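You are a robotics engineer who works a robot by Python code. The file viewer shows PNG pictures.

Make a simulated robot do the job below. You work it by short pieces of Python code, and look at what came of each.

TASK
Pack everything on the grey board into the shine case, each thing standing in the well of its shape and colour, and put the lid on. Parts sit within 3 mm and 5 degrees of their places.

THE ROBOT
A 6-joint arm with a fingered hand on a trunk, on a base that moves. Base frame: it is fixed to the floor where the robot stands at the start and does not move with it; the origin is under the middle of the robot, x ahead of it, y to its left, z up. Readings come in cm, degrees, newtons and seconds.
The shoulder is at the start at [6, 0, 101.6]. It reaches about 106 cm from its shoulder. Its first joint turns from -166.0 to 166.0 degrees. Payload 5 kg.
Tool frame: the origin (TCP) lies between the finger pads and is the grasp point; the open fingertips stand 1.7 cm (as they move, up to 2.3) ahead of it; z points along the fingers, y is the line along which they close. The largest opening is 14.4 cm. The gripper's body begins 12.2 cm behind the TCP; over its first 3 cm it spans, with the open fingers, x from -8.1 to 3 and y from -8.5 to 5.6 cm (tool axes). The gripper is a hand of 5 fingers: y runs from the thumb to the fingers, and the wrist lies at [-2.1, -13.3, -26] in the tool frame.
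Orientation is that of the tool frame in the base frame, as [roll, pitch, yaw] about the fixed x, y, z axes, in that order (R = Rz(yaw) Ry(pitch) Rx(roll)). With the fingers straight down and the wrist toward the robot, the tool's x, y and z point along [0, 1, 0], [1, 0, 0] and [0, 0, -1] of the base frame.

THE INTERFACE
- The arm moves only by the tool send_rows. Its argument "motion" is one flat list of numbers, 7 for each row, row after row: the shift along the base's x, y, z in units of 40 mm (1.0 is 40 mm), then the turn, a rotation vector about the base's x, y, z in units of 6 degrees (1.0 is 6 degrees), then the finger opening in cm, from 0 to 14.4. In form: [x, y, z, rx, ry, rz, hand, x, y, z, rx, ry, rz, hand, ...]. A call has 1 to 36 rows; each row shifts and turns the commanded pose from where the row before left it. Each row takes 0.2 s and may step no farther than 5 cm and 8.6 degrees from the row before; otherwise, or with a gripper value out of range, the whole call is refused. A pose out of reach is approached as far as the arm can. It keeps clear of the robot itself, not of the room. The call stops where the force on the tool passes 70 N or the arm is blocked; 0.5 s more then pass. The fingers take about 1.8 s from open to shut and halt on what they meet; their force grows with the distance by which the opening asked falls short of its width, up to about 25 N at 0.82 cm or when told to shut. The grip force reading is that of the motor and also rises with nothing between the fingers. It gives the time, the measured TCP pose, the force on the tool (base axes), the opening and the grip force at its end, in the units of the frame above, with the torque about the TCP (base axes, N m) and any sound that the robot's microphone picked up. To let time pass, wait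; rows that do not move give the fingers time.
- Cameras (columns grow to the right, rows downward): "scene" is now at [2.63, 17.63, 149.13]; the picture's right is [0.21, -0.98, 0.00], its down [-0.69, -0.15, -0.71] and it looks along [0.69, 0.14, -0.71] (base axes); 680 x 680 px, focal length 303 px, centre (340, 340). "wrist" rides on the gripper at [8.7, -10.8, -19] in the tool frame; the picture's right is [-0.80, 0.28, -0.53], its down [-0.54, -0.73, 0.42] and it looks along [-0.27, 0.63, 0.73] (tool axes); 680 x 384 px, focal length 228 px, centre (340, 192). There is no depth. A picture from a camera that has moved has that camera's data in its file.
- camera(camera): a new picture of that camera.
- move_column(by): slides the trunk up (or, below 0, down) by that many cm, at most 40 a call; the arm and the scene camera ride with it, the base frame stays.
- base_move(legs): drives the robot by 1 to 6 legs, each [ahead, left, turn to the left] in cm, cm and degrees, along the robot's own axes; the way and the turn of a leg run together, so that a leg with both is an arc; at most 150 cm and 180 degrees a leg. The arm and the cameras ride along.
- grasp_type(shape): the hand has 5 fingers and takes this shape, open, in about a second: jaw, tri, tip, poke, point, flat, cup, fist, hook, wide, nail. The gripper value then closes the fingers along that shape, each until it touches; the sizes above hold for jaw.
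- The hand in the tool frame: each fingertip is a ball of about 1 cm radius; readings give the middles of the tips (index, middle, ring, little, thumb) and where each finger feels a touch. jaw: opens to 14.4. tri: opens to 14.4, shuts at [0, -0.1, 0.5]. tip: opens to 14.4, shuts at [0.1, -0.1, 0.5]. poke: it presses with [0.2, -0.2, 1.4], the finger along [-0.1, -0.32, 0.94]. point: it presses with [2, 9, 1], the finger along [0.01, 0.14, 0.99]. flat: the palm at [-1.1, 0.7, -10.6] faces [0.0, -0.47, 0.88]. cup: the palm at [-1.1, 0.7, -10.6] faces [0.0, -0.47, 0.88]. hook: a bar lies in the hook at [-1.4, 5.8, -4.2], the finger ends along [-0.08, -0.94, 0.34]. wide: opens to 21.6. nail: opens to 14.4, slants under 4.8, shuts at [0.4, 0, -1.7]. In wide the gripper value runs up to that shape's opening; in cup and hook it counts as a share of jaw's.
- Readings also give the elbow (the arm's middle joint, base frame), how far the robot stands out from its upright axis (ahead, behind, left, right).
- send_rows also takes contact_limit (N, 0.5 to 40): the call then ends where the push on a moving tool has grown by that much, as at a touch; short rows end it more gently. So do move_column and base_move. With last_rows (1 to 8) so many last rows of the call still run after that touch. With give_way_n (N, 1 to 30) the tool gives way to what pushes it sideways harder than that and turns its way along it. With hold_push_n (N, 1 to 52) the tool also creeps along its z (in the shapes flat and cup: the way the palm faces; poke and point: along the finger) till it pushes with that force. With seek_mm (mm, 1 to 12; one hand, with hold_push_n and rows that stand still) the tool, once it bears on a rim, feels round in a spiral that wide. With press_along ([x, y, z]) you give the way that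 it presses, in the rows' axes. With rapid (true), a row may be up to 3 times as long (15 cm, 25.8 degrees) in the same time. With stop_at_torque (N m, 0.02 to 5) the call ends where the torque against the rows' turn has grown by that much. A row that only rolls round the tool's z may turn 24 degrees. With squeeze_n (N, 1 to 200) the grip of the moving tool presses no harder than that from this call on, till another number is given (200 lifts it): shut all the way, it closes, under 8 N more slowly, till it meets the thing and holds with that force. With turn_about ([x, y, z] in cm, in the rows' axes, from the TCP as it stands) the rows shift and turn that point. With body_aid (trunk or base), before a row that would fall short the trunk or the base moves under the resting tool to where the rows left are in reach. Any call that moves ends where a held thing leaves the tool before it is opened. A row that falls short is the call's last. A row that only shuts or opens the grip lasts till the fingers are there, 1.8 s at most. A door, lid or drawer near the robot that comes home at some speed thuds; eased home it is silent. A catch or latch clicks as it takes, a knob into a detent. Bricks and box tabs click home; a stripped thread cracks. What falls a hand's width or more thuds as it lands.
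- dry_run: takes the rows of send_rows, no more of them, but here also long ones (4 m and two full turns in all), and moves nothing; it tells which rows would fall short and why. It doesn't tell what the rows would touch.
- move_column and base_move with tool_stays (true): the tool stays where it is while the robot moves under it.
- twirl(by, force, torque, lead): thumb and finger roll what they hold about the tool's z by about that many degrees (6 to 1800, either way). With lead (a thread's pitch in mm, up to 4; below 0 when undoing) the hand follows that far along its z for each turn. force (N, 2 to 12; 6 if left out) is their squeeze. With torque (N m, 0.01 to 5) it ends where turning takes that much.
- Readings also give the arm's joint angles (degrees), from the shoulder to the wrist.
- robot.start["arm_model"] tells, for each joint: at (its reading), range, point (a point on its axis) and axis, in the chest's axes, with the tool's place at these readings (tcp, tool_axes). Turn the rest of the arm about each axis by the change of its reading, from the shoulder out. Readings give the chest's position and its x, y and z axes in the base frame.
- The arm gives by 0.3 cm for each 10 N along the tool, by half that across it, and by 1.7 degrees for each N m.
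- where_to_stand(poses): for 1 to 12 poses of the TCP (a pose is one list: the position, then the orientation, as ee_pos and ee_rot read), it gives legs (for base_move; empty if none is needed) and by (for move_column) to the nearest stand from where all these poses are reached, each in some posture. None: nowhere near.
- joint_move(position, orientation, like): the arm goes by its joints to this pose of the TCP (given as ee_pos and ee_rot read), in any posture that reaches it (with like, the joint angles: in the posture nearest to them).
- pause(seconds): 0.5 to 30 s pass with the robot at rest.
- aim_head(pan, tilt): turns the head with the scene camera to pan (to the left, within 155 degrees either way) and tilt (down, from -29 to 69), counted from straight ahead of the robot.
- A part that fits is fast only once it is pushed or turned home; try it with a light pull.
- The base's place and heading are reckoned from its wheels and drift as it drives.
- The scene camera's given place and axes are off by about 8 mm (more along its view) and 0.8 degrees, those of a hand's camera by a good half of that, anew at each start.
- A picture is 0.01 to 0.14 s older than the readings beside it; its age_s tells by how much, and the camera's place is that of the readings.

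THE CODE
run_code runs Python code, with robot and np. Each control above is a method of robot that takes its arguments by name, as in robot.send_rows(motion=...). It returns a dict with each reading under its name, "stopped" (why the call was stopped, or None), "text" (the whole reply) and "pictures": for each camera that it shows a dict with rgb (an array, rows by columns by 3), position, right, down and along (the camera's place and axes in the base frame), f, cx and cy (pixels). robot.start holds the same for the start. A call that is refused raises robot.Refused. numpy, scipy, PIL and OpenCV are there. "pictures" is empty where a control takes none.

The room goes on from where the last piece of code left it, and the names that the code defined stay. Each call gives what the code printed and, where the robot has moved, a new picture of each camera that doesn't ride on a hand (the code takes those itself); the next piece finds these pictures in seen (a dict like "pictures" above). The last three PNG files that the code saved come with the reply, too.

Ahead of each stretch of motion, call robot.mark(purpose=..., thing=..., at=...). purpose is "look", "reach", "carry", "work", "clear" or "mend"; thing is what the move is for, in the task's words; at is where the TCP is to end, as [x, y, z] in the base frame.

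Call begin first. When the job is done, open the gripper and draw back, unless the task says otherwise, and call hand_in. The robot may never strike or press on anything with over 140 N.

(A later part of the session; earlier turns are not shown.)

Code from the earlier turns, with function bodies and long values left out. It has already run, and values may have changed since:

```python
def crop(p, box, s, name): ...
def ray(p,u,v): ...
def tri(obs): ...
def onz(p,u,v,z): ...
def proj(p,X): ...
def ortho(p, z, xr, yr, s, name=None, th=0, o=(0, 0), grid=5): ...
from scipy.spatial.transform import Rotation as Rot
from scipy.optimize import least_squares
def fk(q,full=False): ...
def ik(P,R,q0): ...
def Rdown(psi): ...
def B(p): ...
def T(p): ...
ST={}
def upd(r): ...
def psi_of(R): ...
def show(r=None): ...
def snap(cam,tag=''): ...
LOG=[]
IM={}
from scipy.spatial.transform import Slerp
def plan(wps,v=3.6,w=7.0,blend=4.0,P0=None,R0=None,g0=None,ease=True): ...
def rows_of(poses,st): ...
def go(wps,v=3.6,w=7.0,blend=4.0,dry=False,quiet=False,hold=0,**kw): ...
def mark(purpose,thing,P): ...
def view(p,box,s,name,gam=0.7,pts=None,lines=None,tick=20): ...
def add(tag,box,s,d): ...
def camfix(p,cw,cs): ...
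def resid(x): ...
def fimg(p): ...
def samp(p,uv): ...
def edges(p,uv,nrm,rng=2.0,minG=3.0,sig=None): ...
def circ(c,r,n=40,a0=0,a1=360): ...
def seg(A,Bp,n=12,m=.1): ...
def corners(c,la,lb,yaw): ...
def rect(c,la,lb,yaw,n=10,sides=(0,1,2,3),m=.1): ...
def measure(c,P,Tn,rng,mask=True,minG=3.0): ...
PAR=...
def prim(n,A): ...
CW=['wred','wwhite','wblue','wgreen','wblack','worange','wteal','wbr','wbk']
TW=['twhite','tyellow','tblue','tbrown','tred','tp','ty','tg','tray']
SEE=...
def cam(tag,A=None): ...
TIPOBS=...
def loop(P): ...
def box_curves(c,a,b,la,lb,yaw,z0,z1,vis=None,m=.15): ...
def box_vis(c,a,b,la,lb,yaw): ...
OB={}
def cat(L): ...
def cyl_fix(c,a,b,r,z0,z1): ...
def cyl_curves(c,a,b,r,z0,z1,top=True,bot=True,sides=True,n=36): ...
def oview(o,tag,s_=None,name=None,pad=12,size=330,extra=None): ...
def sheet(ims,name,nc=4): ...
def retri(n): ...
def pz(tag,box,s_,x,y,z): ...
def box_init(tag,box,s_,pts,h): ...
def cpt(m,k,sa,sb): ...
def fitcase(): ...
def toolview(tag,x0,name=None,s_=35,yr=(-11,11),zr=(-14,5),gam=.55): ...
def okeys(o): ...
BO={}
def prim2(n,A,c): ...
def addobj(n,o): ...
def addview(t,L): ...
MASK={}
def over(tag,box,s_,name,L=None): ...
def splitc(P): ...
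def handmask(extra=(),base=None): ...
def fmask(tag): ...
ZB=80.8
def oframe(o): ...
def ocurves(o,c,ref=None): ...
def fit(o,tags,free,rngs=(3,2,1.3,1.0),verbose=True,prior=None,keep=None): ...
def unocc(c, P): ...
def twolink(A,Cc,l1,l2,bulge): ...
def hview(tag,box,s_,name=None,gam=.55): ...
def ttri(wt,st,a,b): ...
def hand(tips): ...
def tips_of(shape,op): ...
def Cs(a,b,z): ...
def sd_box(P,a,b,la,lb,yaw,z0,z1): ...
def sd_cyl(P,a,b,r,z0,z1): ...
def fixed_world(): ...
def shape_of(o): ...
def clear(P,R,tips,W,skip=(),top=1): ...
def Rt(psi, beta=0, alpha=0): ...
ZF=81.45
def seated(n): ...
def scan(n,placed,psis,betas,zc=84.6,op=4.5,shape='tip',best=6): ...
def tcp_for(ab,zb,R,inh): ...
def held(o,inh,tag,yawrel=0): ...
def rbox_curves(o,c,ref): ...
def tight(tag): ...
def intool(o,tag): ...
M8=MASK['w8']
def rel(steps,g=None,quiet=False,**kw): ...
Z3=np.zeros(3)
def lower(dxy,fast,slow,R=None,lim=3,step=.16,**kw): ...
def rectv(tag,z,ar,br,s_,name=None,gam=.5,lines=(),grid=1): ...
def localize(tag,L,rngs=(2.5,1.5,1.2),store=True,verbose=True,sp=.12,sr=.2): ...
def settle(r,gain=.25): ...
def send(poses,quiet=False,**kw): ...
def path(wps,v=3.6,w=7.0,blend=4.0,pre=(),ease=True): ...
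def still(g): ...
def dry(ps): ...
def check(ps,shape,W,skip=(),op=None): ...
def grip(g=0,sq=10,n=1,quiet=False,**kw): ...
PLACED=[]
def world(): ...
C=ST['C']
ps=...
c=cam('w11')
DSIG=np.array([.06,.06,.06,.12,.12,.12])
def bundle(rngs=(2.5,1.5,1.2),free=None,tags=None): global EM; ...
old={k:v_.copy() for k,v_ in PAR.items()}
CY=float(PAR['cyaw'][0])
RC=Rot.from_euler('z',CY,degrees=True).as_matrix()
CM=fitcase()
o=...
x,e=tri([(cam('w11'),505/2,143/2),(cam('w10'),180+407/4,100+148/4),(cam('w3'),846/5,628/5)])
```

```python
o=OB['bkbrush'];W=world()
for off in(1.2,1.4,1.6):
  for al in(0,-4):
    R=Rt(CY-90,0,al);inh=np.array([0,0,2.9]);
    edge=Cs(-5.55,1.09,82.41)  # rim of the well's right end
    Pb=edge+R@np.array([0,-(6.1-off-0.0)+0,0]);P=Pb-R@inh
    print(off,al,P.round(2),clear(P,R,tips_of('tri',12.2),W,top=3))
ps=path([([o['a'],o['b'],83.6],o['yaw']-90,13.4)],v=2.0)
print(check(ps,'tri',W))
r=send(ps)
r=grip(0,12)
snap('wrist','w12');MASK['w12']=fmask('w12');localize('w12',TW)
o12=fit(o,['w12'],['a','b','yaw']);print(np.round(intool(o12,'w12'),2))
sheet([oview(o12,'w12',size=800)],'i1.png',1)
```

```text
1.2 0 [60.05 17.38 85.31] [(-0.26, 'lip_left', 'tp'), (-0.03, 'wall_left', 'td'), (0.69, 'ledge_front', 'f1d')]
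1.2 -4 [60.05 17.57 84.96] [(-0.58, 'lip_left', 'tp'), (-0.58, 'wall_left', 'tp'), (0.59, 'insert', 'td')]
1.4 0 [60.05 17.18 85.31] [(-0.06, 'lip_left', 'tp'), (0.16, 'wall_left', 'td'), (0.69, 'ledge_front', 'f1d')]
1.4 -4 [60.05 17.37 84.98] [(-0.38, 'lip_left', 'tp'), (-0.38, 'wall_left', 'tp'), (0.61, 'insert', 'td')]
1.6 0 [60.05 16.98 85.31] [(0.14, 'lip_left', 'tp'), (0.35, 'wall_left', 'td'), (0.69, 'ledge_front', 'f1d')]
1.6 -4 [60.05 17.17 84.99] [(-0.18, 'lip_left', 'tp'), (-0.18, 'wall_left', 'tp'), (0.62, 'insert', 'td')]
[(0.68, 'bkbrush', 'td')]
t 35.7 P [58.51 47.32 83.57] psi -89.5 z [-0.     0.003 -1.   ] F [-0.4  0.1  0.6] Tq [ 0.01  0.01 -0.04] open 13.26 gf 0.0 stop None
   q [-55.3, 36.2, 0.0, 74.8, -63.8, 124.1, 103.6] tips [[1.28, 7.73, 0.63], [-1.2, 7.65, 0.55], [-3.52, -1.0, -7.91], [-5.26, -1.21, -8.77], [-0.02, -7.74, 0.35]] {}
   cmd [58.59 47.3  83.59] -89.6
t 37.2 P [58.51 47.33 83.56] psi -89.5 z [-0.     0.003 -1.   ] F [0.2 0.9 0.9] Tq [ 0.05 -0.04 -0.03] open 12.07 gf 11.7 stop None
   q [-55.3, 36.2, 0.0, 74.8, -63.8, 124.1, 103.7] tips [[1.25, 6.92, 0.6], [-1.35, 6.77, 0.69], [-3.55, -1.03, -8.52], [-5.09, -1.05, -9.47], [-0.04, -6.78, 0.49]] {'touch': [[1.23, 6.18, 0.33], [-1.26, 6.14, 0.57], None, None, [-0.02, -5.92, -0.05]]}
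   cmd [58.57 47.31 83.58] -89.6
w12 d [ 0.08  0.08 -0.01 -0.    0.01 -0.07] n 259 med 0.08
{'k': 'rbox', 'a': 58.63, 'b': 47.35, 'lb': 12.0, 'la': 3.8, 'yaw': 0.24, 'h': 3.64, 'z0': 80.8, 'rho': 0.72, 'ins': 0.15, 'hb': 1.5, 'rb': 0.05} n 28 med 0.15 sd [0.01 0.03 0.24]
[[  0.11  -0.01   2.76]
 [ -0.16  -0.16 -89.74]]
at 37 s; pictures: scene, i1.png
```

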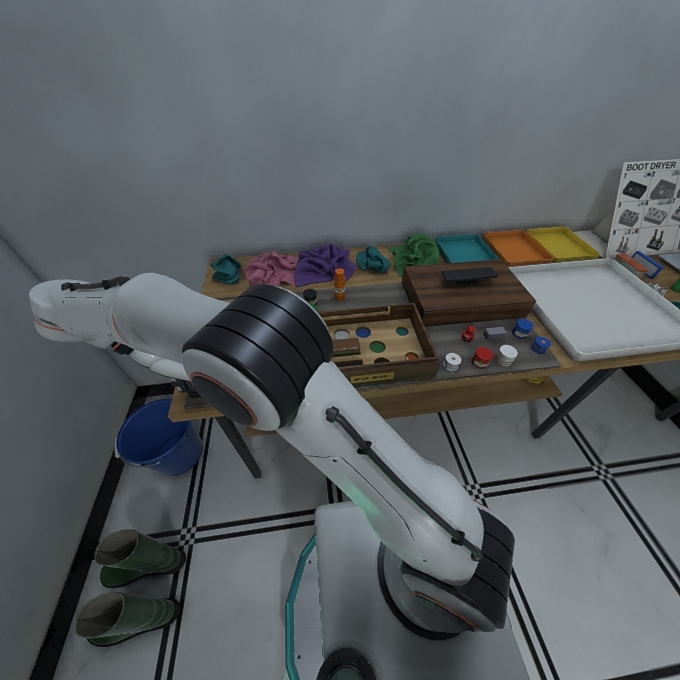

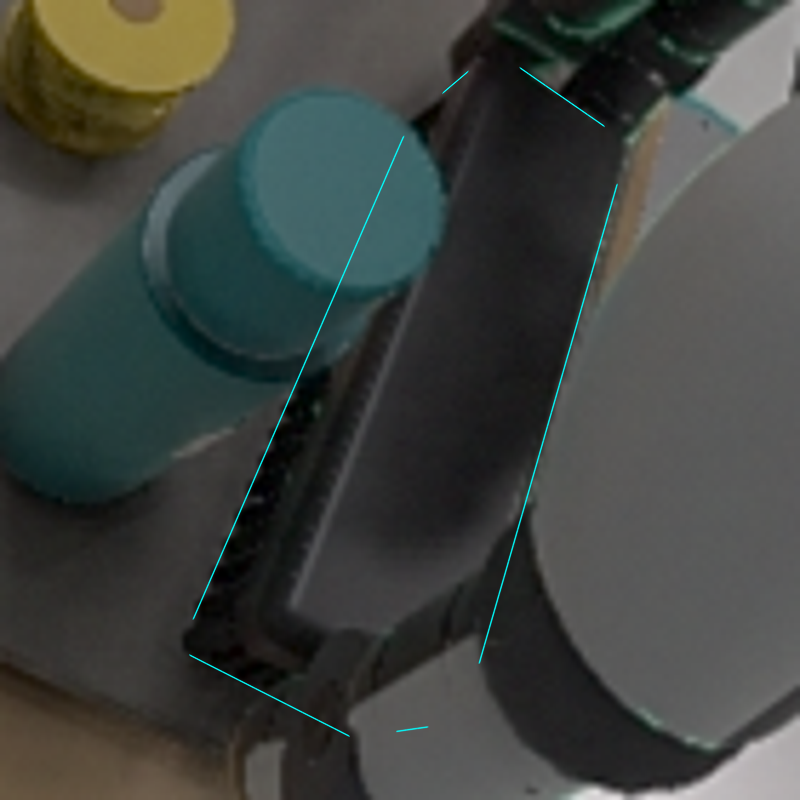

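```python
inh=np.array([0.04,0.1,2.78]);R=Rt(CY-90-0.15,0,-4)
edge=np.array([*PAR['wbk'][:2],82.41])+RC@[0,-6.1,0]
Pb=edge+R@np.array([0,-(6.1-1.7),0]);Pset=Pb-R@inh;Ph=Pset+[0,0,1.5];print(Pset)
mark('carry','black brush',Pset)
C=ST['C'];OBk=OB.pop('bkbrush')
ps=path([([C[0]-.2,C[1],93],None,0),([59.6,Ph[1]+6,93.3],R,0),([Ph[0],Ph[1]-.3,92],R,0),(Ph,R,0)],v=3.2,blend=2.5)
print(check(ps,'tri',world(),op=11.7),dry(ps))
r=send(ps)
snap('wrist','w13');MASK['w13']=fmask('w13');localize('w13',['wred','wwhite','wblue','wgreen','wteal','worange','wblack'])
def tpose(tag):
    p=IM[tag];d=PAR.get('d_'+tag,np.zeros(6));return p['P']+d[:3],Rot.from_rotvec(np.radians(d[3:])).as_matrix()@p['R']
def held(o,inh,tag,yawrel=0,Rrel=None):
    P,R=tpose(tag);X=P+R@inh;o=dict(o)
    Ro=R@(Rrel if Rrel is not None else Rdown(0).T@Rot.from_euler('z',yawrel,degrees=True).as_matrix());up=Ro[:,2]
    ax=np.cross([0,0,1],up);rv=ax/max(np.linalg.norm(ax),1e-9)*np.arccos(np.clip(up[2],-1,1));Rz=Rot.from_rotvec(-rv).as_matrix()@Ro
    o.update(a=X[0],b=X[1],z0=X[2],yaw=float(np.degrees(np.arctan2(Rz[1,0],Rz[0,0]))),ta=float(np.degrees(rv[0])),tb=float(np.degrees(rv[1])));return o
def intool(o,tag):
    P,Rr=tpose(tag);O,R=oframe(o);return (O-P)@Rr,Rr.T@R
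oh=held(OBk,inh,'w13',89.8);c=cam('w13');print(oh)
view(c,(200,130,440,350),5,'i1.png',.5,lines=[proj(c,l[0]) for l in ocurves(oh,c)]+[(proj(c,l),(255,255,0)) for n in CW for l in splitc(prim(n,PAR)[0])]);
```

```text
[60.03175769 17.16845126 84.86932393]
[(0.05, 'lip_left', 'tp'), (2.01, 'board', 'f1d'), (3.04, 'bteal', 'td'), (4.67, 'lip_front', 'f1d')] ['every row is in reach']
t 41.1 P [59.96 17.2  86.31] psi -89.6 z [-0.001 -0.073 -0.997] F [-0.5  0.1 -1.4] Tq [-0.02  0.02  0.03] open 12.06 gf 12.0 stop None
   q [-32.7, 6.3, 0.0, 115.1, -65.7, 102.3, 101.8] tips [[1.12, 6.78, 0.64], [-1.35, 6.77, 0.69], [-3.46, -0.76, -9.21], [-5.21, -0.8, -9.93], [-0.04, -6.78, 0.49]] {'touch': [[1.3, 6.15, 0.24], [-1.27, 6.02, 0.57], None, None, [0.01, -5.99, -0.06]]}
   cmd [60.01 17.18 86.35] -89.7
w13 d [ 0.07  0.18 -0.07  0.01  0.   -0.02] n 191 med 0.08
{'k': 'rbox', 'a': np.float64(60.06222150825636), 'b': np.float64(17.079405859051153), 'lb': 12, 'la': 3.8, 'yaw': 0.18579231765102996, 'h': 3.6376345009149325, 'z0': np.float64(83.47305041805296), 'rho': 0.720171016615852, 'ins': 0.14724092979727615, 'hb': 1.5, 'rb': 0.05, 'ta': -4.1917777712455315, 'tb': 0.0738621724610902}
at 41 s; pictures: scene, i1.png
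```

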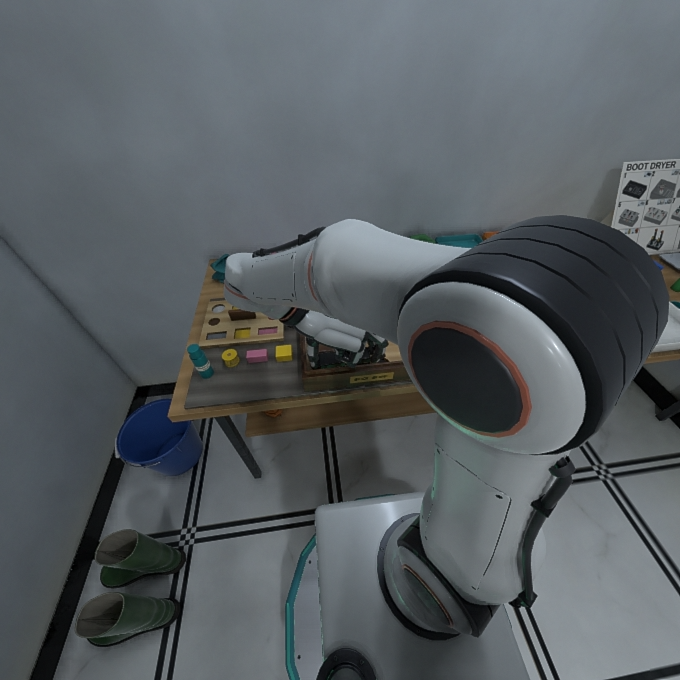

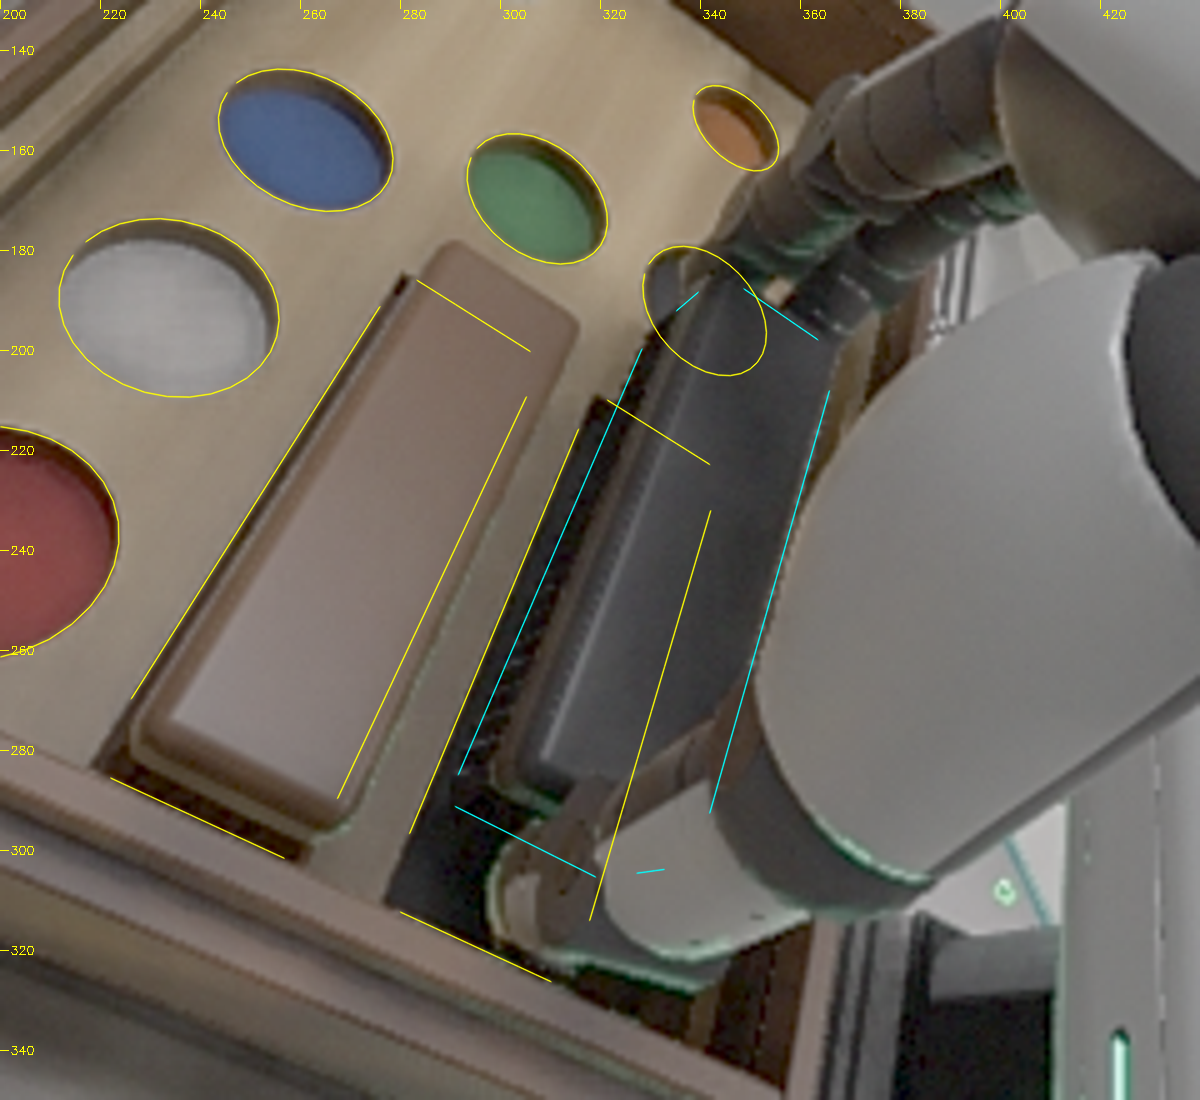

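```python
sheet([view(IM['w12'],(275,175,385,305),6,None,.45,tick=10),view(IM['w13'],(275,175,385,305),6,None,.45,tick=10)],'i2.png',2)
def down(d,fast,slow,rv=Z3,step=.16):
    C=ST['C'];Rn=Rot.from_rotvec(np.radians(rv)).as_matrix()@ST['CR'];ps=[];g=ST['g']
    n=max(1,int(np.ceil(fast/.45)));k=min(n,2);sl=Slerp([0,1],Rot.from_matrix([ST['CR'],Rn]))
    for i in range(1,n+1):
        t=min(1,i/k);ps.append((C+[d[0]*t,d[1]*t,-fast*i/n],sl(t).as_matrix(),g))
    m=int(np.ceil(slow/step))
    for i in range(1,m+1): ps.append((C+[d[0],d[1],-fast-slow*i/m],Rn,g))
    return ps
r=send(down([0,-.1],.3,1.5,[0,0,.2]),contact_limit=3)
snap('wrist','w14');MASK['w14']=fmask('w14');localize('w14',['wred','wwhite','wblue','wgreen','wteal','worange','wblack'])
oh=held(OBk,inh,'w14',89.8);c=cam('w14');print(oh)
view(c,(200,130,440,350),5,'i1.png',.5,lines=[proj(c,l[0]) for l in ocurves(oh,c)]+[(proj(c,l),(255,255,0)) for n in CW for l in splitc(prim(n,PAR)[0])]);
```

```text
t 43.9 P [60.2  17.03 84.89] psi -89.6 z [-0.001 -0.073 -0.997] F [-0.   0.2 -0.4] Tq [-0.01  0.    0.  ] open 12.05 gf 12.2 stop stopped in row 11: the force on the tool changed by as much as was asked; the commanded pose now lies on the row's line, as far along as the tool got
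   q [-32.5, 7.3, 0.0, 116.0, -64.9, 100.0, 103.8] tips [[1.27, 6.81, 0.63], [-1.35, 6.77, 0.69], [-3.46, -0.76, -9.21], [-5.21, -0.8, -9.93], [-0.03, -6.9, 0.49]] {'touch': [[1.26, 6.05, 0.24], [-1.3, 6.0, 0.65], None, None, [0.02, -5.99, 0.06]]}
   cmd [60.01 17.08 84.89] -89.5
w14 d [ 0.08  0.06 -0.01 -0.12  0.05  0.02] n 179 med 0.09
{'k': 'rbox', 'a': np.float64(60.31847083363234), 'b': np.float64(16.781618384897357), 'lb': 12, 'la': 3.8, 'yaw': 0.22072588125448164, 'h': 3.6376345009149325, 'z0': np.float64(82.11625255149458), 'rho': 0.720171016615852, 'ins': 0.14724092979727615, 'hb': 1.5, 'rb': 0.05, 'ta': -4.319186003400408, 'tb': 0.12408437177074313}
at 44 s; pictures: scene, i2.png, i1.png
```

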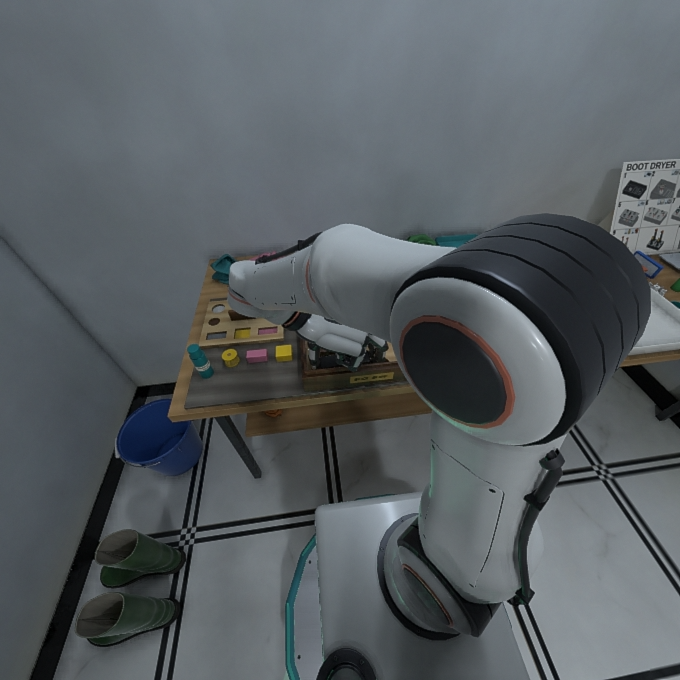

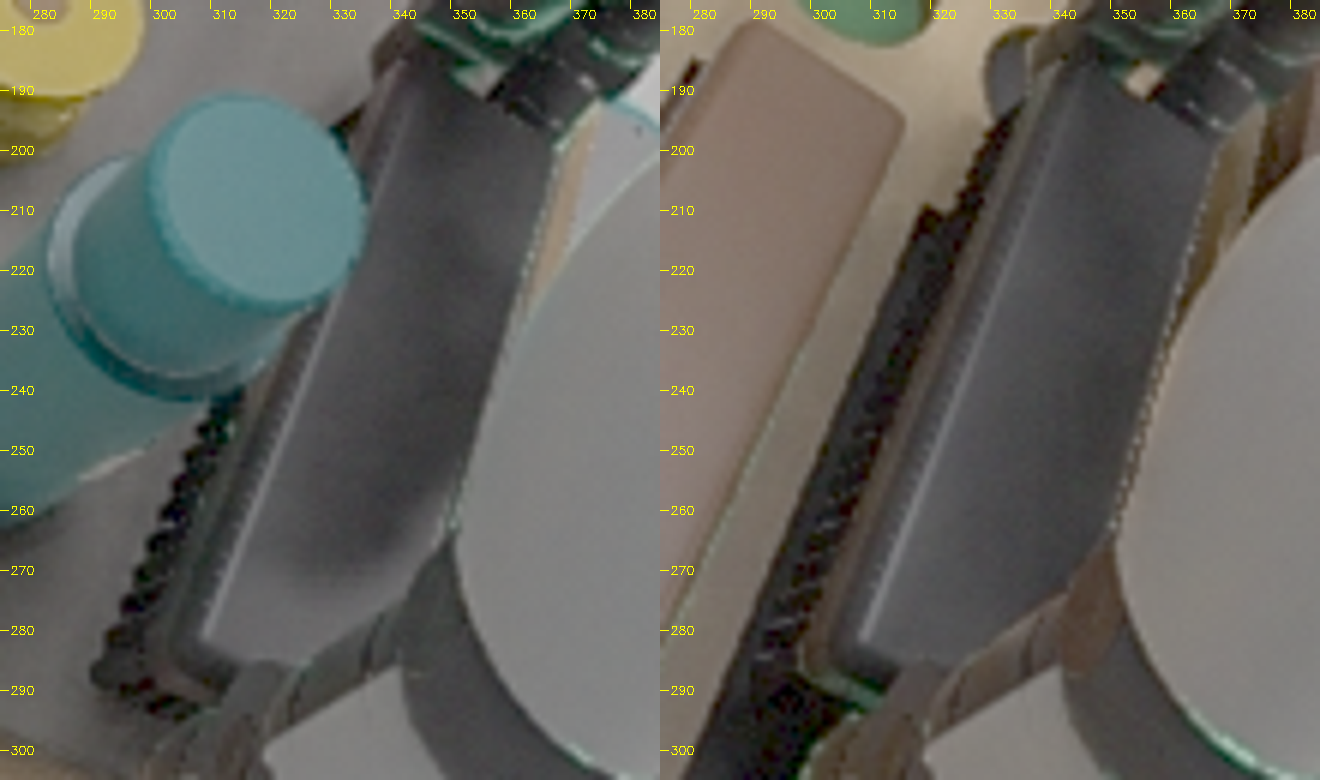

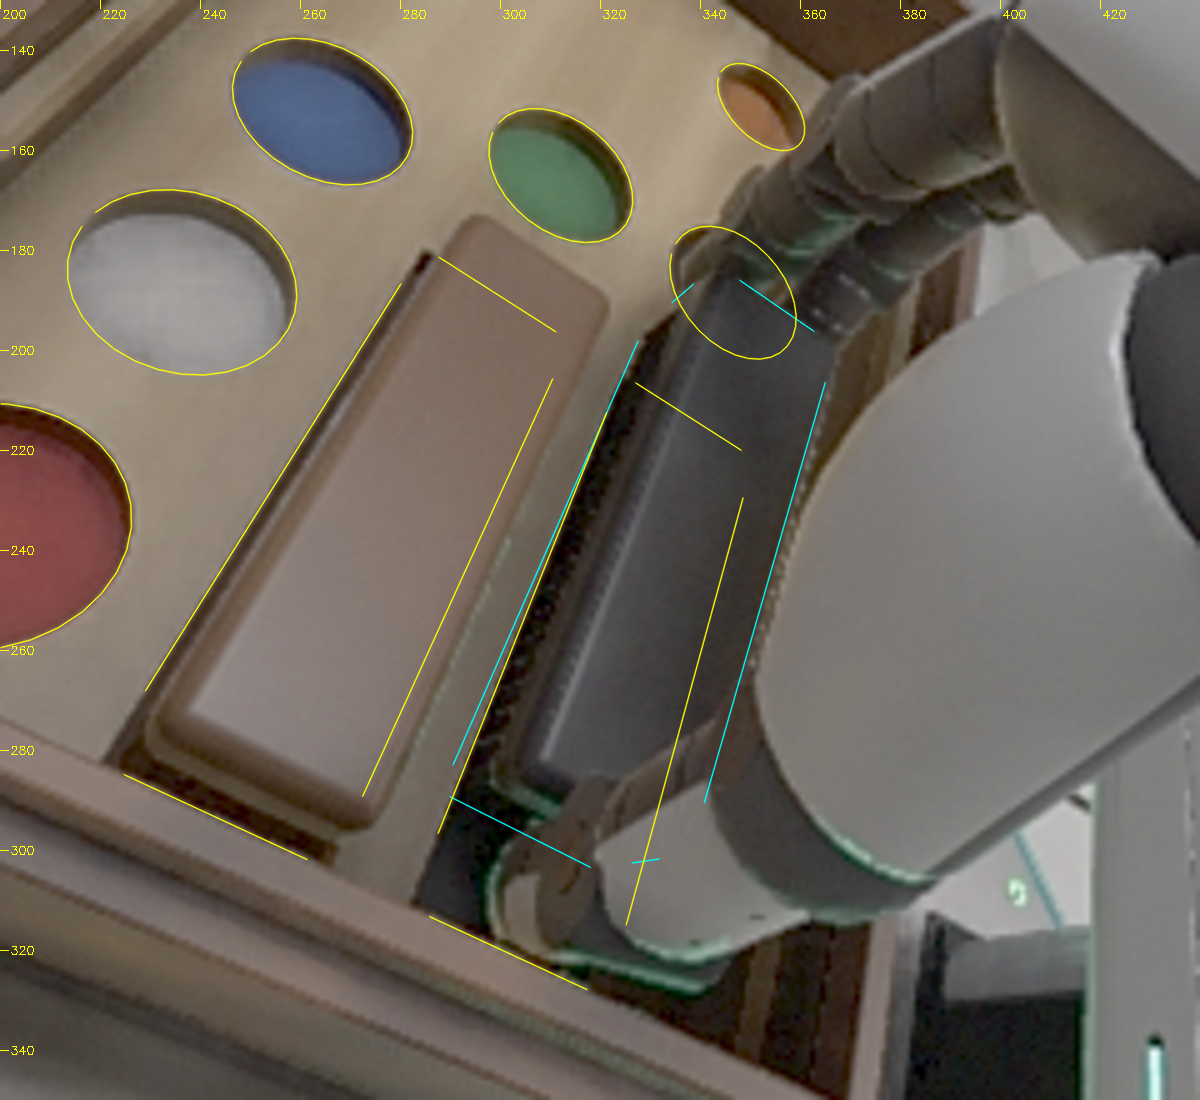

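```python
Ms=[]
for p in LOG:
    if p['cam']=='wrist':
        M=p['R'].T@np.array([p['right'],p['down'],p['along']]).T;t=p['R'].T@(p['position']-p['P']);Ms.append((t,M))
        print(p['tag'],t.round(2),np.degrees(Rot.from_matrix(M@Ms[0][1].T).as_rotvec()).round(2),p['age_s'],PAR.get('d_'+p['tag'],Z3).round(2))
```

```text
w1 [  8.6  -10.86 -19.  ] [ 0. -0. -0.] 0.02 [0. 0. 0.]
w2 [  8.75 -10.99 -19.09] [-0.22  0.05  0.15] 0.037 [0.03 0.05 0.   0.03 0.07 0.04]
w3 [  8.69 -10.83 -19.17] [-0.03 -0.12  0.  ] 0.032 [ 0.04  0.01 -0.06  0.09  0.01 -0.02]
w4 [  8.66 -10.76 -19.07] [-0.04 -0.05  0.07] 0.04 [-0.06  0.04  0.    0.12 -0.02 -0.04]
w5 [  8.6  -10.93 -19.  ] [-0.19 -0.01 -0.05] 0.028 [ 0.02  0.01  0.03 -0.06 -0.03  0.05]
w6 [  8.58 -10.86 -18.95] [-0.2  -0.03  0.03] 0.019 [0. 0. 0.]
w7 [  8.68 -10.88 -19.2 ] [-0.25 -0.   -0.05] 0.025 [0. 0. 0.]
w8 [  8.74 -11.08 -19.09] [ 0.    0.09 -0.03] 0.044 [ 0.04 -0.06  0.   -0.09 -0.01 -0.  ]
w9 [  8.56 -11.01 -19.03] [-0.18  0.15 -0.04] 0.03 [ 0.02  0.01  0.07 -0.16  0.03  0.11]
w9b [  8.82 -10.79 -19.  ] [-0.1  -0.03  0.13] 0.025 [-0.1  -0.09  0.01 -0.08  0.04  0.15]
w10 [  8.71 -10.96 -19.03] [-0.13  0.1  -0.03] 0.024 [-0.06 -0.11  0.05 -0.1   0.03  0.01]
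w11 [  8.71 -11.03 -19.09] [-0.26 -0.01 -0.1 ] 0.048 [-0.03  0.01 -0.04 -0.02 -0.   -0.02]
w12 [  8.66 -10.96 -19.08] [-0.26 -0.04 -0.12] 0.032 [ 0.08  0.08 -0.01 -0.    0.01 -0.07]
w13 [  8.71 -10.74 -19.06] [-0.18 -0.02  0.01] 0.034 [ 0.07  0.18 -0.07  0.01  0.   -0.02]
w14 [  8.51 -10.81 -19.04] [-0.11  0.05  0.05] 0.034 [ 0.08  0.06 -0.01 -0.12  0.05  0.02]
at 44 s; pictures: none, as the robot has not moved
```

```python
MT=np.mean([m[0] for m in Ms],0);MR=Rot.from_matrix([m[1] for m in Ms]).mean().as_matrix()
def fixpose(p):
    if p['cam']=='wrist' and 'Pr' not in p:
        p['Pr'],p['Rr']=p['P'],p['R'];Mc=np.array([p['right'],p['down'],p['along']]).T;u,_,vt=np.linalg.svd(Mc)
        p['R']=u@vt@MR.T;p['P']=p['position']-p['R']@MT
for p in LOG: fixpose(p)
_snap=snap
def snap(c,tag):
    p=_snap(c,tag);fixpose(p)
    if c=='wrist': MASK[tag]=fmask(tag)
    return p
print(tpose('w14')[0])
C=ST['C'].copy();R0=ST['CR'];g=12.7;ft=np.array([0,g/2+.9,.6])
mark('work','black brush',C+[0,1.5,2])
p1=C+[0,-.2,0];tip0=p1+R0@ft;print(tip0)
ps=[(p1,R0,g),(p1,R0,g)]
for al,dz in((0,0),(6,-.05),(12,-.1),(18,-.15)):
    R=Rt(CY-90,0,al);ps.append((tip0+[0,0,dz]-R@ft,R,g))
print(check(ps,'tri',world()),dry(ps))
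r=send(ps)
tip1=ST['C']+ST['CR']@ft;L=12.15-tip1[1];print(tip1,L)
n=int(np.ceil(L/.28));ps=[(ST['C']+RC@[0,L*i/n,0]+[0,0,-.35*(i/n)**2],ST['CR'],g) for i in range(1,n+1)]
print(check(ps,'tri',world()))
r=send(ps,contact_limit=3)
snap('wrist','w15');view(IM['w15'],(200,110,440,330),5,'i1.png',.5);print(ST['P']+ST['R']@np.array(r['fingertips'][0]))
```

```text
[60.13133556 17.01648845 84.85060658]
[60.08058881  9.60269342 84.80354597]
[(0.0, 'lip_left', 'tp'), (0.66, 'ledge_front', 'f1d')] ['every row is in reach']
t 45.6 P [60.13 16.21 87.39] psi -89.5 z [ 0.001  0.311 -0.951] F [ 0.2  0.2 -0.3] Tq [ 0.01 -0.    0.01] open 12.87 gf 0.1 stop None
   q [-18.7, -4.8, 0.0, 119.8, -43.6, 85.3, 90.7] tips [[1.26, 7.22, 0.57], [-1.13, 7.29, 0.52], [-3.45, -1.01, -8.14], [-5.09, -1.11, -8.85], [0.01, -7.53, 0.52]] {}
   cmd [60.05 16.29 87.45] -89.5
[60.10617636  9.57812573 84.63198343] 2.5718742732232354
[(0.48, 'lip_left', 'td'), (0.69, 'ledge_front', 'f1d')]
t 48.1 P [59.98 18.81 87.17] psi -89.6 z [ 0.002  0.307 -0.952] F [ 0.8 -1.5  0.2] Tq [-0.05  0.01 -0.02] open 12.88 gf 0.1 stop None
   q [-22.2, -3.2, 0.0, 118.7, -43.7, 86.2, 93.8] tips [[1.28, 7.43, 0.59], [-1.31, 7.37, 0.59], [-3.53, -0.97, -7.92], [-5.24, -1.09, -8.79], [0.01, -7.53, 0.52]] {'touch': [[1.27, 6.56, 0.89], [-1.26, 6.54, 0.81], None, None, None]}
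   cmd [60.02 18.85 87.11] -89.6
[61.30498396 11.92339073 84.329385  ]
at 48 s; pictures: scene, i1.png
```

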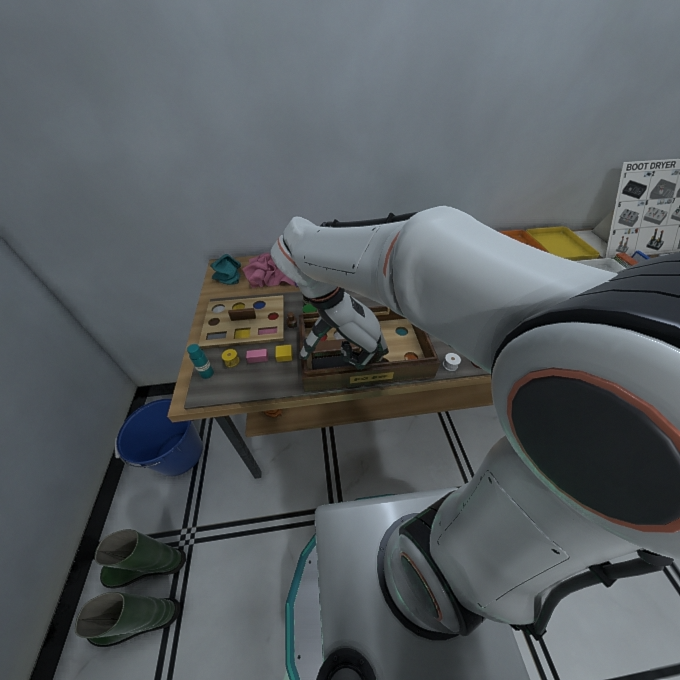

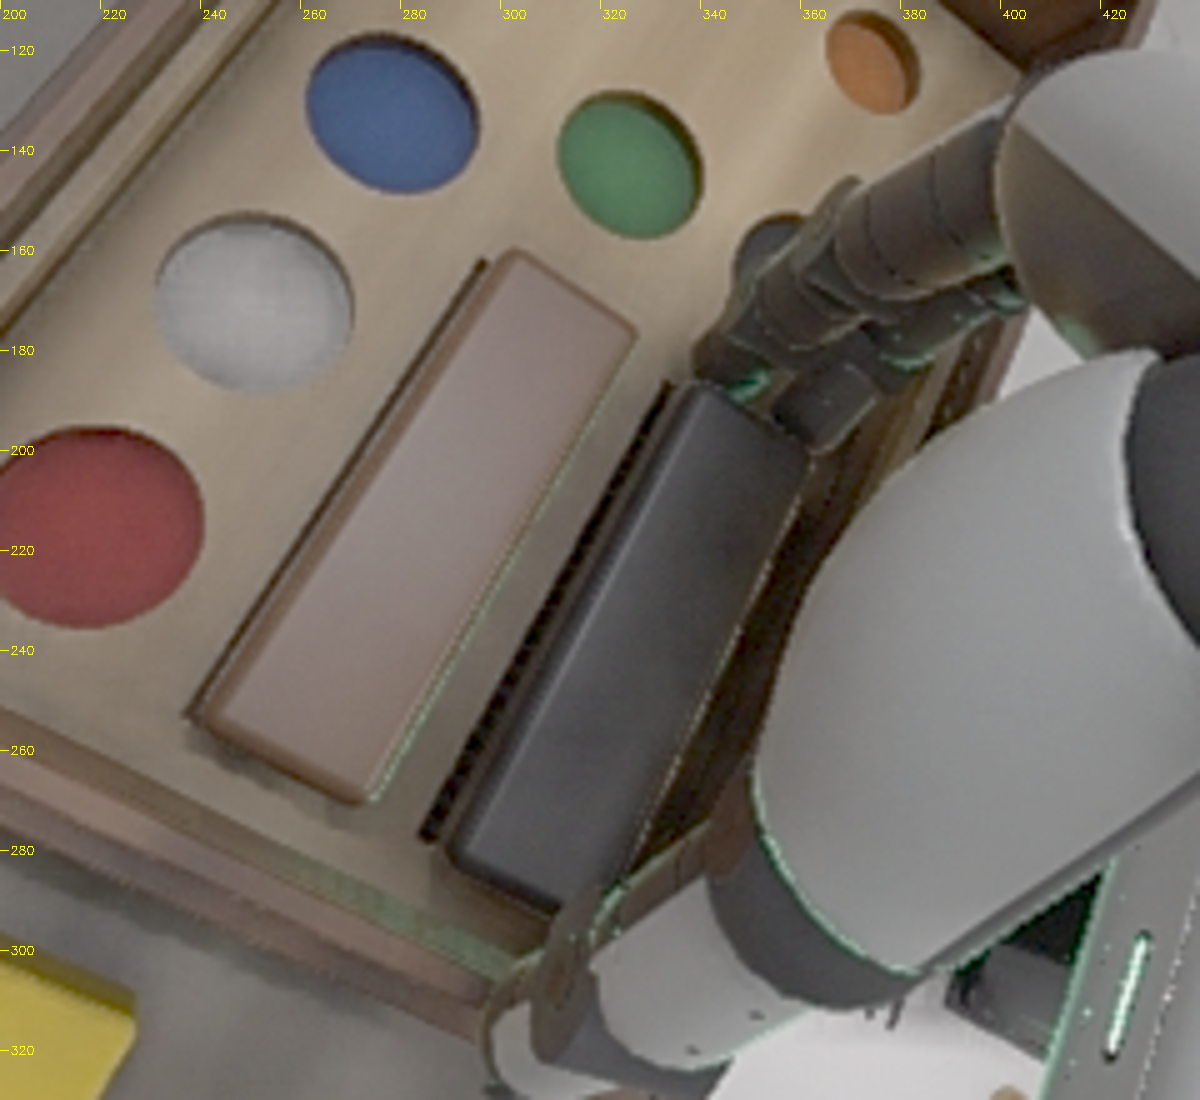

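```python
localize('w15',['wred','wwhite','wblue','wgreen','wteal','worange']);c=cam('w15')
L=[]
for n in('wbr','wbk'):
    o=dict(OBk,a=PAR[n][0],b=PAR[n][1],yaw=CY,z0=ZF);L+=[proj(c,l[0]) for l in ocurves(o,c)]
view(c,(220,140,400,310),6,'i1.png',.5,lines=L)
PLACED.append('wbk')
for n,pl in(('wwhite',['wbr','wbk','wred']),('wblue',['wbr','wbk','wred','wwhite']),('wgreen',['wbr','wbk','wred','wwhite','wblue']),('wblack',['wbr','wbk','wred','wwhite','wblue','wgreen']),('wblack',['wbr','wbk','wred','wwhite','wblue'])):
    out=scan(n,pl,range(-130,131,5),[0],zc=84.35,op=4.5);print(n,[(o[1],*o[0]) for o in sorted(out,reverse=True)[:7]])
```

```text
w15 d [-0.03  0.    0.05 -0.03  0.12 -0.03] n 192 med 0.07
wwhite [(120, -0.05, 'ledge_back', 'td'), (-115, -0.11, 'wred', 'td'), (-120, -0.19, 'ledge_back', 'td'), (115, -0.25, 'wred', 'f0d'), (60, -0.32, 'ledge_back', 'f0m'), (125, -0.34, 'ledge_back', 'td'), (-110, -0.37, 'wred', 'td')]
wblue [(120, -0.05, 'ledge_back', 'td'), (-115, -0.1, 'wwhite', 'td'), (-120, -0.2, 'ledge_back', 'td'), (115, -0.26, 'wwhite', 'f0d'), (60, -0.32, 'ledge_back', 'f0m'), (125, -0.35, 'ledge_back', 'td'), (-110, -0.36, 'wwhite', 'td')]
wgreen [(-15, 0.84, 'insert', 'f0d'), (-20, 0.84, 'insert', 'f0d'), (-25, 0.84, 'insert', 'f0d'), (-30, 0.84, 'insert', 'f0d'), (-35, 0.84, 'insert', 'f0d'), (-40, 0.84, 'insert', 'f0d'), (-45, 0.84, 'insert', 'f0d')]
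wblack [(-70, 0.22, 'wbk', 'td'), (-110, 0.19, 'stop_front', 'f0m'), (-105, 0.17, 'wbk', 'td'), (-75, 0.14, 'wbk', 'td'), (-100, 0.1, 'wbk', 'td'), (-80, 0.08, 'wbk', 'td'), (-65, 0.08, 'ledge_front', 'td')]
wblack [(-70, 0.22, 'wbk', 'td'), (-110, 0.19, 'stop_front', 'f0m'), (-105, 0.17, 'wbk', 'td'), (-75, 0.14, 'wbk', 'td'), (-100, 0.1, 'wbk', 'td'), (-80, 0.08, 'wbk', 'td'), (-65, 0.08, 'ledge_front', 'td')]
at 48 s; pictures: i1.png
```

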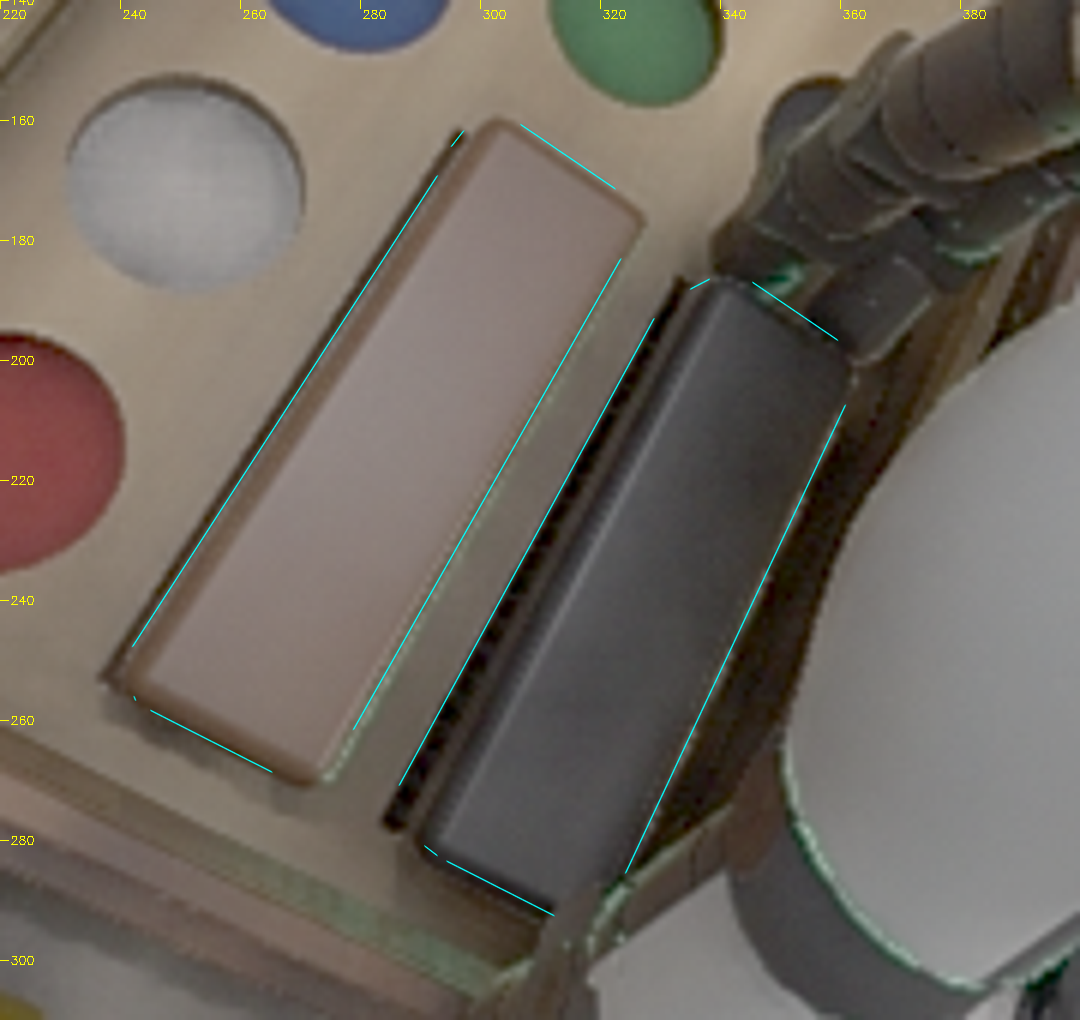

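```python
_hand=hand
def hand(tips): return [(n,A,Bb,{'f0d':.92,'f1d':.92,'td':1.0}.get(n,r_)) for n,A,Bb,r_ in _hand(tips)]
for n in('jred','swhite','jblack'): OB[n].update(zip(['a','b','r','h'],map(float,PAR['o_'+n])));OB[n]['h']+=float(PAR['zb'][0])-ZB;OB[n]['z0']=ZB
OB['jwhite'].update(z0=ZB,h=3.75);OB['jblue'].update(z0=ZB,h=3.75)
C=ST['C'].copy();o=OB['jred']
mark('clear','black brush',[60.5,12,93])
ps=path([(C+[0,-.7,.2],None,12.9),(C+[0,-1.5,4.5],Rt(CY-90,0,14),12.9),([60.3,12,93],Rt(-82,0,4),12.9)],v=2.6,blend=1.5)
print(check(ps,'tri',world()));r=send(ps)
mark('reach','red jar',[o['a'],o['b'],83.8])
r=upd(robot.grasp_type(shape='tip'));ST['g']=14.
ps=path([([o['a'],o['b']+3,93],-55,6),([o['a'],o['b'],88.5],-55,5.4)],blend=3)
print(check(ps,'tip',world()),dry(ps));r=send(ps)
snap('wrist','w16');c=cam('w16')
view(c,(0,0,680,384),2,'i1.png',lines=[proj(c,l[0]) for n in('jred','jwhite','jblue','grey','rsmall','sblue','swhite','lid') for l in ocurves(OB[n],c)]);
```

```text
[(0.15, 'wbk', 'f1d'), (0.75, 'ledge_front', 'f1d'), (1.46, 'lip_front', 'f1d'), (4.28, 'stop_front', 'f1d')]
t 50.4 P [60.42 12.21 92.94] psi -82.0 z [-0.015  0.068 -0.998] F [-0.3  0.3  0.7] Tq [-0.04 -0.02 -0.01] open 12.97 gf 0.1 stop None
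   q [-22.4, -6.8, 0.0, 116.8, -61.7, 97.2, 83.2] tips [[1.28, 7.43, 0.59], [-1.31, 7.37, 0.59], [-3.53, -0.97, -7.92], [-5.24, -1.09, -8.79], [-0.03, -7.62, 0.5]] {}
   cmd [60.33 12.05 92.98] -82.0
[(2.86, 'jwhite', 'f0d'), (3.34, 'jred', 'f0d'), (3.7, 'lip_right', 'f0d'), (4.24, 'lip_front', 'td'), (4.33, 'stop_front', 'td')] ['every row is in reach']
t 54.0 P [ 58.45 -16.8   88.35] psi -54.8 z [-0.002  0.005 -1.   ] F [-0.1 -0.6  0.4] Tq [ 0.   -0.02 -0.01] open 5.38 gf 0.0 stop None
   q [27.7, -15.3, 0.0, 132.5, -39.9, 38.2, 38.6] tips [[0.09, 3.65, 0.63], [-1.21, -0.53, -6.68], [-3.53, -0.97, -7.92], [-5.24, -1.09, -8.79], [-0.02, -3.82, 0.42]] {}
   cmd [ 58.56 -16.77  88.46] -54.9
at 54 s; pictures: scene, i1.png
```

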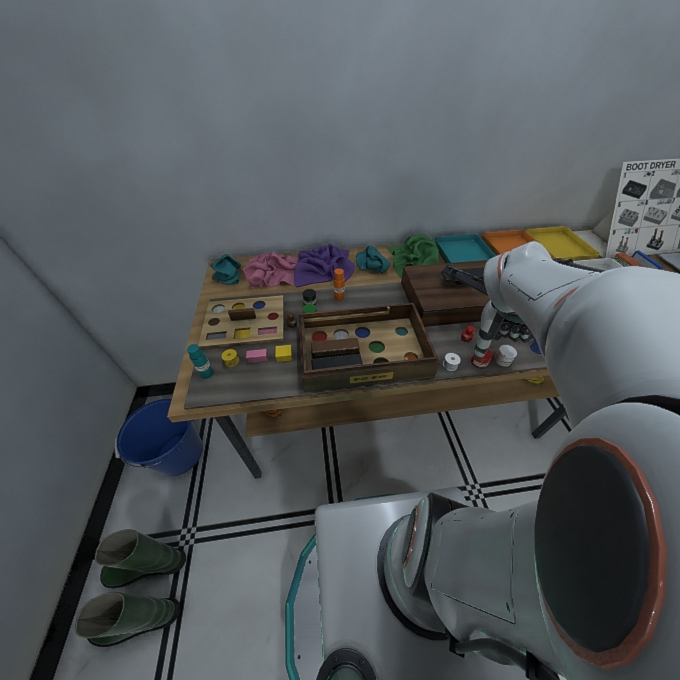

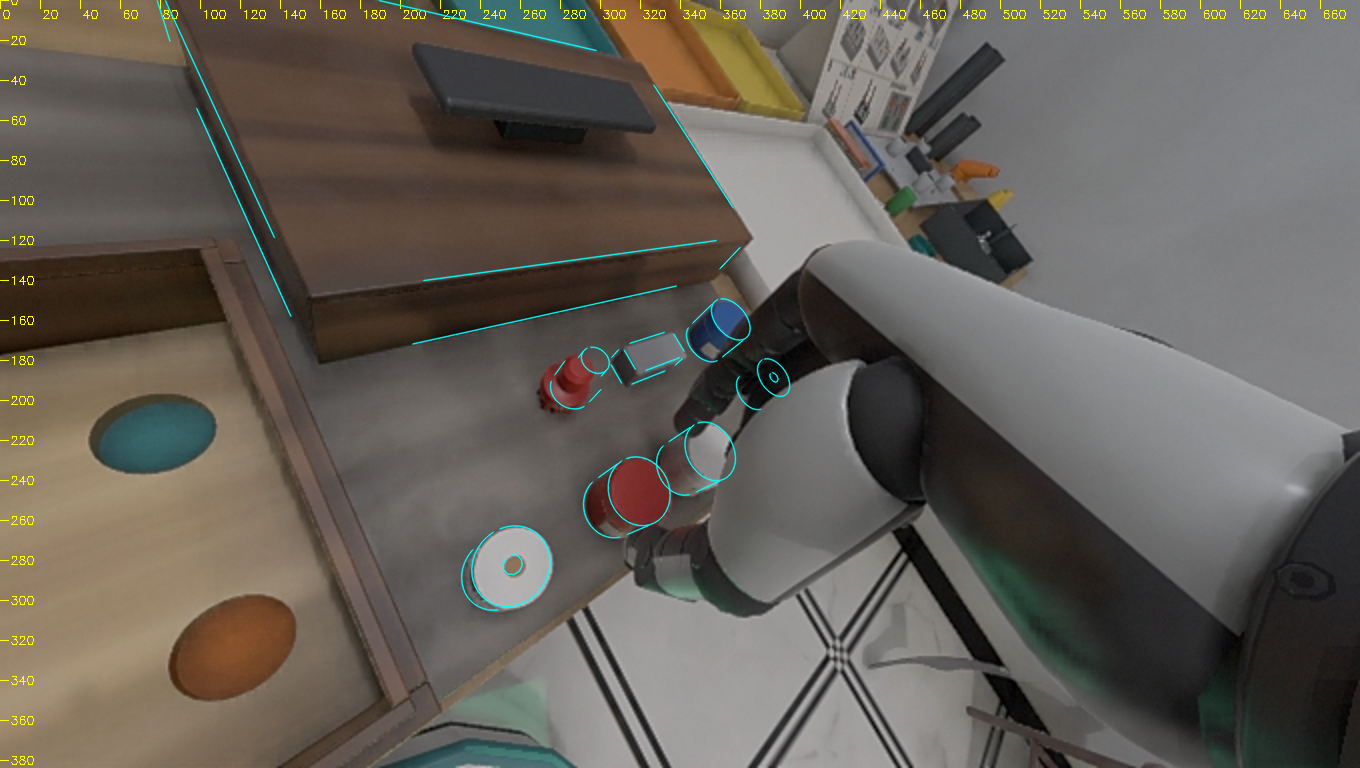

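```python
localize('w16',['wteal','worange','swhite','jred'])
for n in('jred','jwhite','jblue'): OB[n]=fit(OB[n],['w16','w4','s2'],['a','b','r','h'])
OB['swhite']=fit(OB['swhite'],['w16','w4','s2','w5'],['a','b','r','h'])
o=dict(OB['grey']);o.update(k='rbox',la=2.35,lb=4.95,h=2.44,rho=.25,ins=0,z0=ZB);OB['grey']=fit(o,['w16','w3','s2'],['a','b','yaw'])
x,e=tri([(cam('w16'),577/2,365/2),(cam('s2'),175+1180/4,255+293/4),(cam('w3'),828/2,696/2)]);print(x,e)
OB['rsmall']=fit(dict(k='bot',a=x[0],b=x[1],r=1.45,r2=.9,h=4.0,h1=2.4,z0=ZB),['w16','w3','s2'],['a','b','r','r2','h'])
sheet([oview(OB[n],'w16') for n in('jred','jwhite','jblue','swhite','grey','rsmall')]+[oview(OB['rsmall'],'w3'),oview(OB['rsmall'],'s2')],'i2.png',4)
o=OB['jred']
ps=path([([o['a'],o['b'],83.9],-55,5.2)],v=2.0);print(check(ps,'tip',world()))
r=send(ps);r=grip(0,8)
snap('wrist','w17');localize('w17',['wteal','worange','swhite'])
oj=fit(o,['w17'],['a','b']);print(intool(oj,'w17')[0].round(2));sheet([oview(oj,'w17',size=700)],'i1.png',1)
```

```text
w16 d [ 0.15  0.06 -0.06 -0.04  0.14  0.01] n 176 med 0.19
{'k': 'jar', 'a': 58.6, 'b': -16.78, 'r': 1.98, 'h': 3.71, 'z0': 80.8} n 178 med 0.18 sd [0.01 0.01 0.01 0.03]
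{'k': 'jar', 'a': 58.51, 'b': -22.89, 'r': 1.98, 'h': 3.69, 'z0': 80.8} n 126 med 0.15 sd [0.01 0.02 0.01 0.03]
{'k': 'jar', 'a': 66.73, 'b': -31.72, 'r': 1.94, 'h': 3.67, 'z0': 80.8} n 163 med 0.14 sd [0.01 0.02 0.01 0.02]
{'k': 'spool', 'a': 58.57, 'b': -9.24, 'r': 1.8, 'h': 2.79, 'z0': 80.8} n 248 med 0.15 sd [0.01 0.01 0.   0.01]
{'k': 'rbox', 'a': 66.64, 'b': -24.15, 'lb': 4.95, 'la': 2.35, 'yaw': 0.44, 'h': 2.44, 'z0': 80.8, 'rho': 0.25, 'ins': 0.0} n 144 med 0.13 sd [0.01 0.01 0.37]
[ 66.71 -16.55  85.01] [0.14 0.09 0.1 ]
{'k': 'bot', 'a': 66.67, 'b': -16.74, 'r': 1.45, 'r2': 0.96, 'h': 3.92, 'h1': 2.4, 'z0': 80.8} n 196 med 0.23 sd [0.01 0.02 0.01 0.01 0.03]
[(0.7, 'jred', 'f0d')]
t 55.2 P [ 58.63 -16.84  83.81] psi -54.8 z [-0.001  0.004 -1.   ] F [0.3 0.1 0. ] Tq [-0.01  0.02  0.02] open 5.26 gf 0.0 stop None
   q [27.5, -11.3, 0.0, 136.1, -45.7, 30.9, 49.5] tips [[0.0, 3.68, 0.58], [-1.21, -0.53, -6.68], [-3.53, -0.97, -7.92], [-5.24, -1.09, -8.79], [-0.02, -3.82, 0.42]] {}
   cmd [ 58.61 -16.79  83.88] -54.9
t 56.7 P [ 58.63 -16.85  83.84] psi -54.8 z [ 0.     0.002 -1.   ] F [-0.5  0.3  0.1] Tq [-0.02  0.01 -0.02] open 3.5 gf 7.9 stop None
   q [27.5, -11.4, 0.0, 136.1, -45.9, 30.9, 49.7] tips [[0.14, 2.56, 0.42], [-1.27, -0.49, -7.55], [-3.49, -0.99, -8.6], [-5.14, -1.0, -9.37], [0.08, -2.96, 0.48]] {'touch': [[0.01, 1.91, 0.54], None, None, None, [0.03, -2.19, 0.39]]}
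   cmd [ 58.61 -16.81  83.87] -54.9
w17 d [-0.02  0.02 -0.01 -0.08  0.11  0.  ] n 128 med 0.21
{'k': 'jar', 'a': 58.47, 'b': -16.69, 'r': 1.98, 'h': 3.71, 'z0': 80.8} n 28 med 0.14 sd [0.02 0.02]
[-0.15 -0.18  3.04]
at 57 s; pictures: scene, i2.png, i1.png
```

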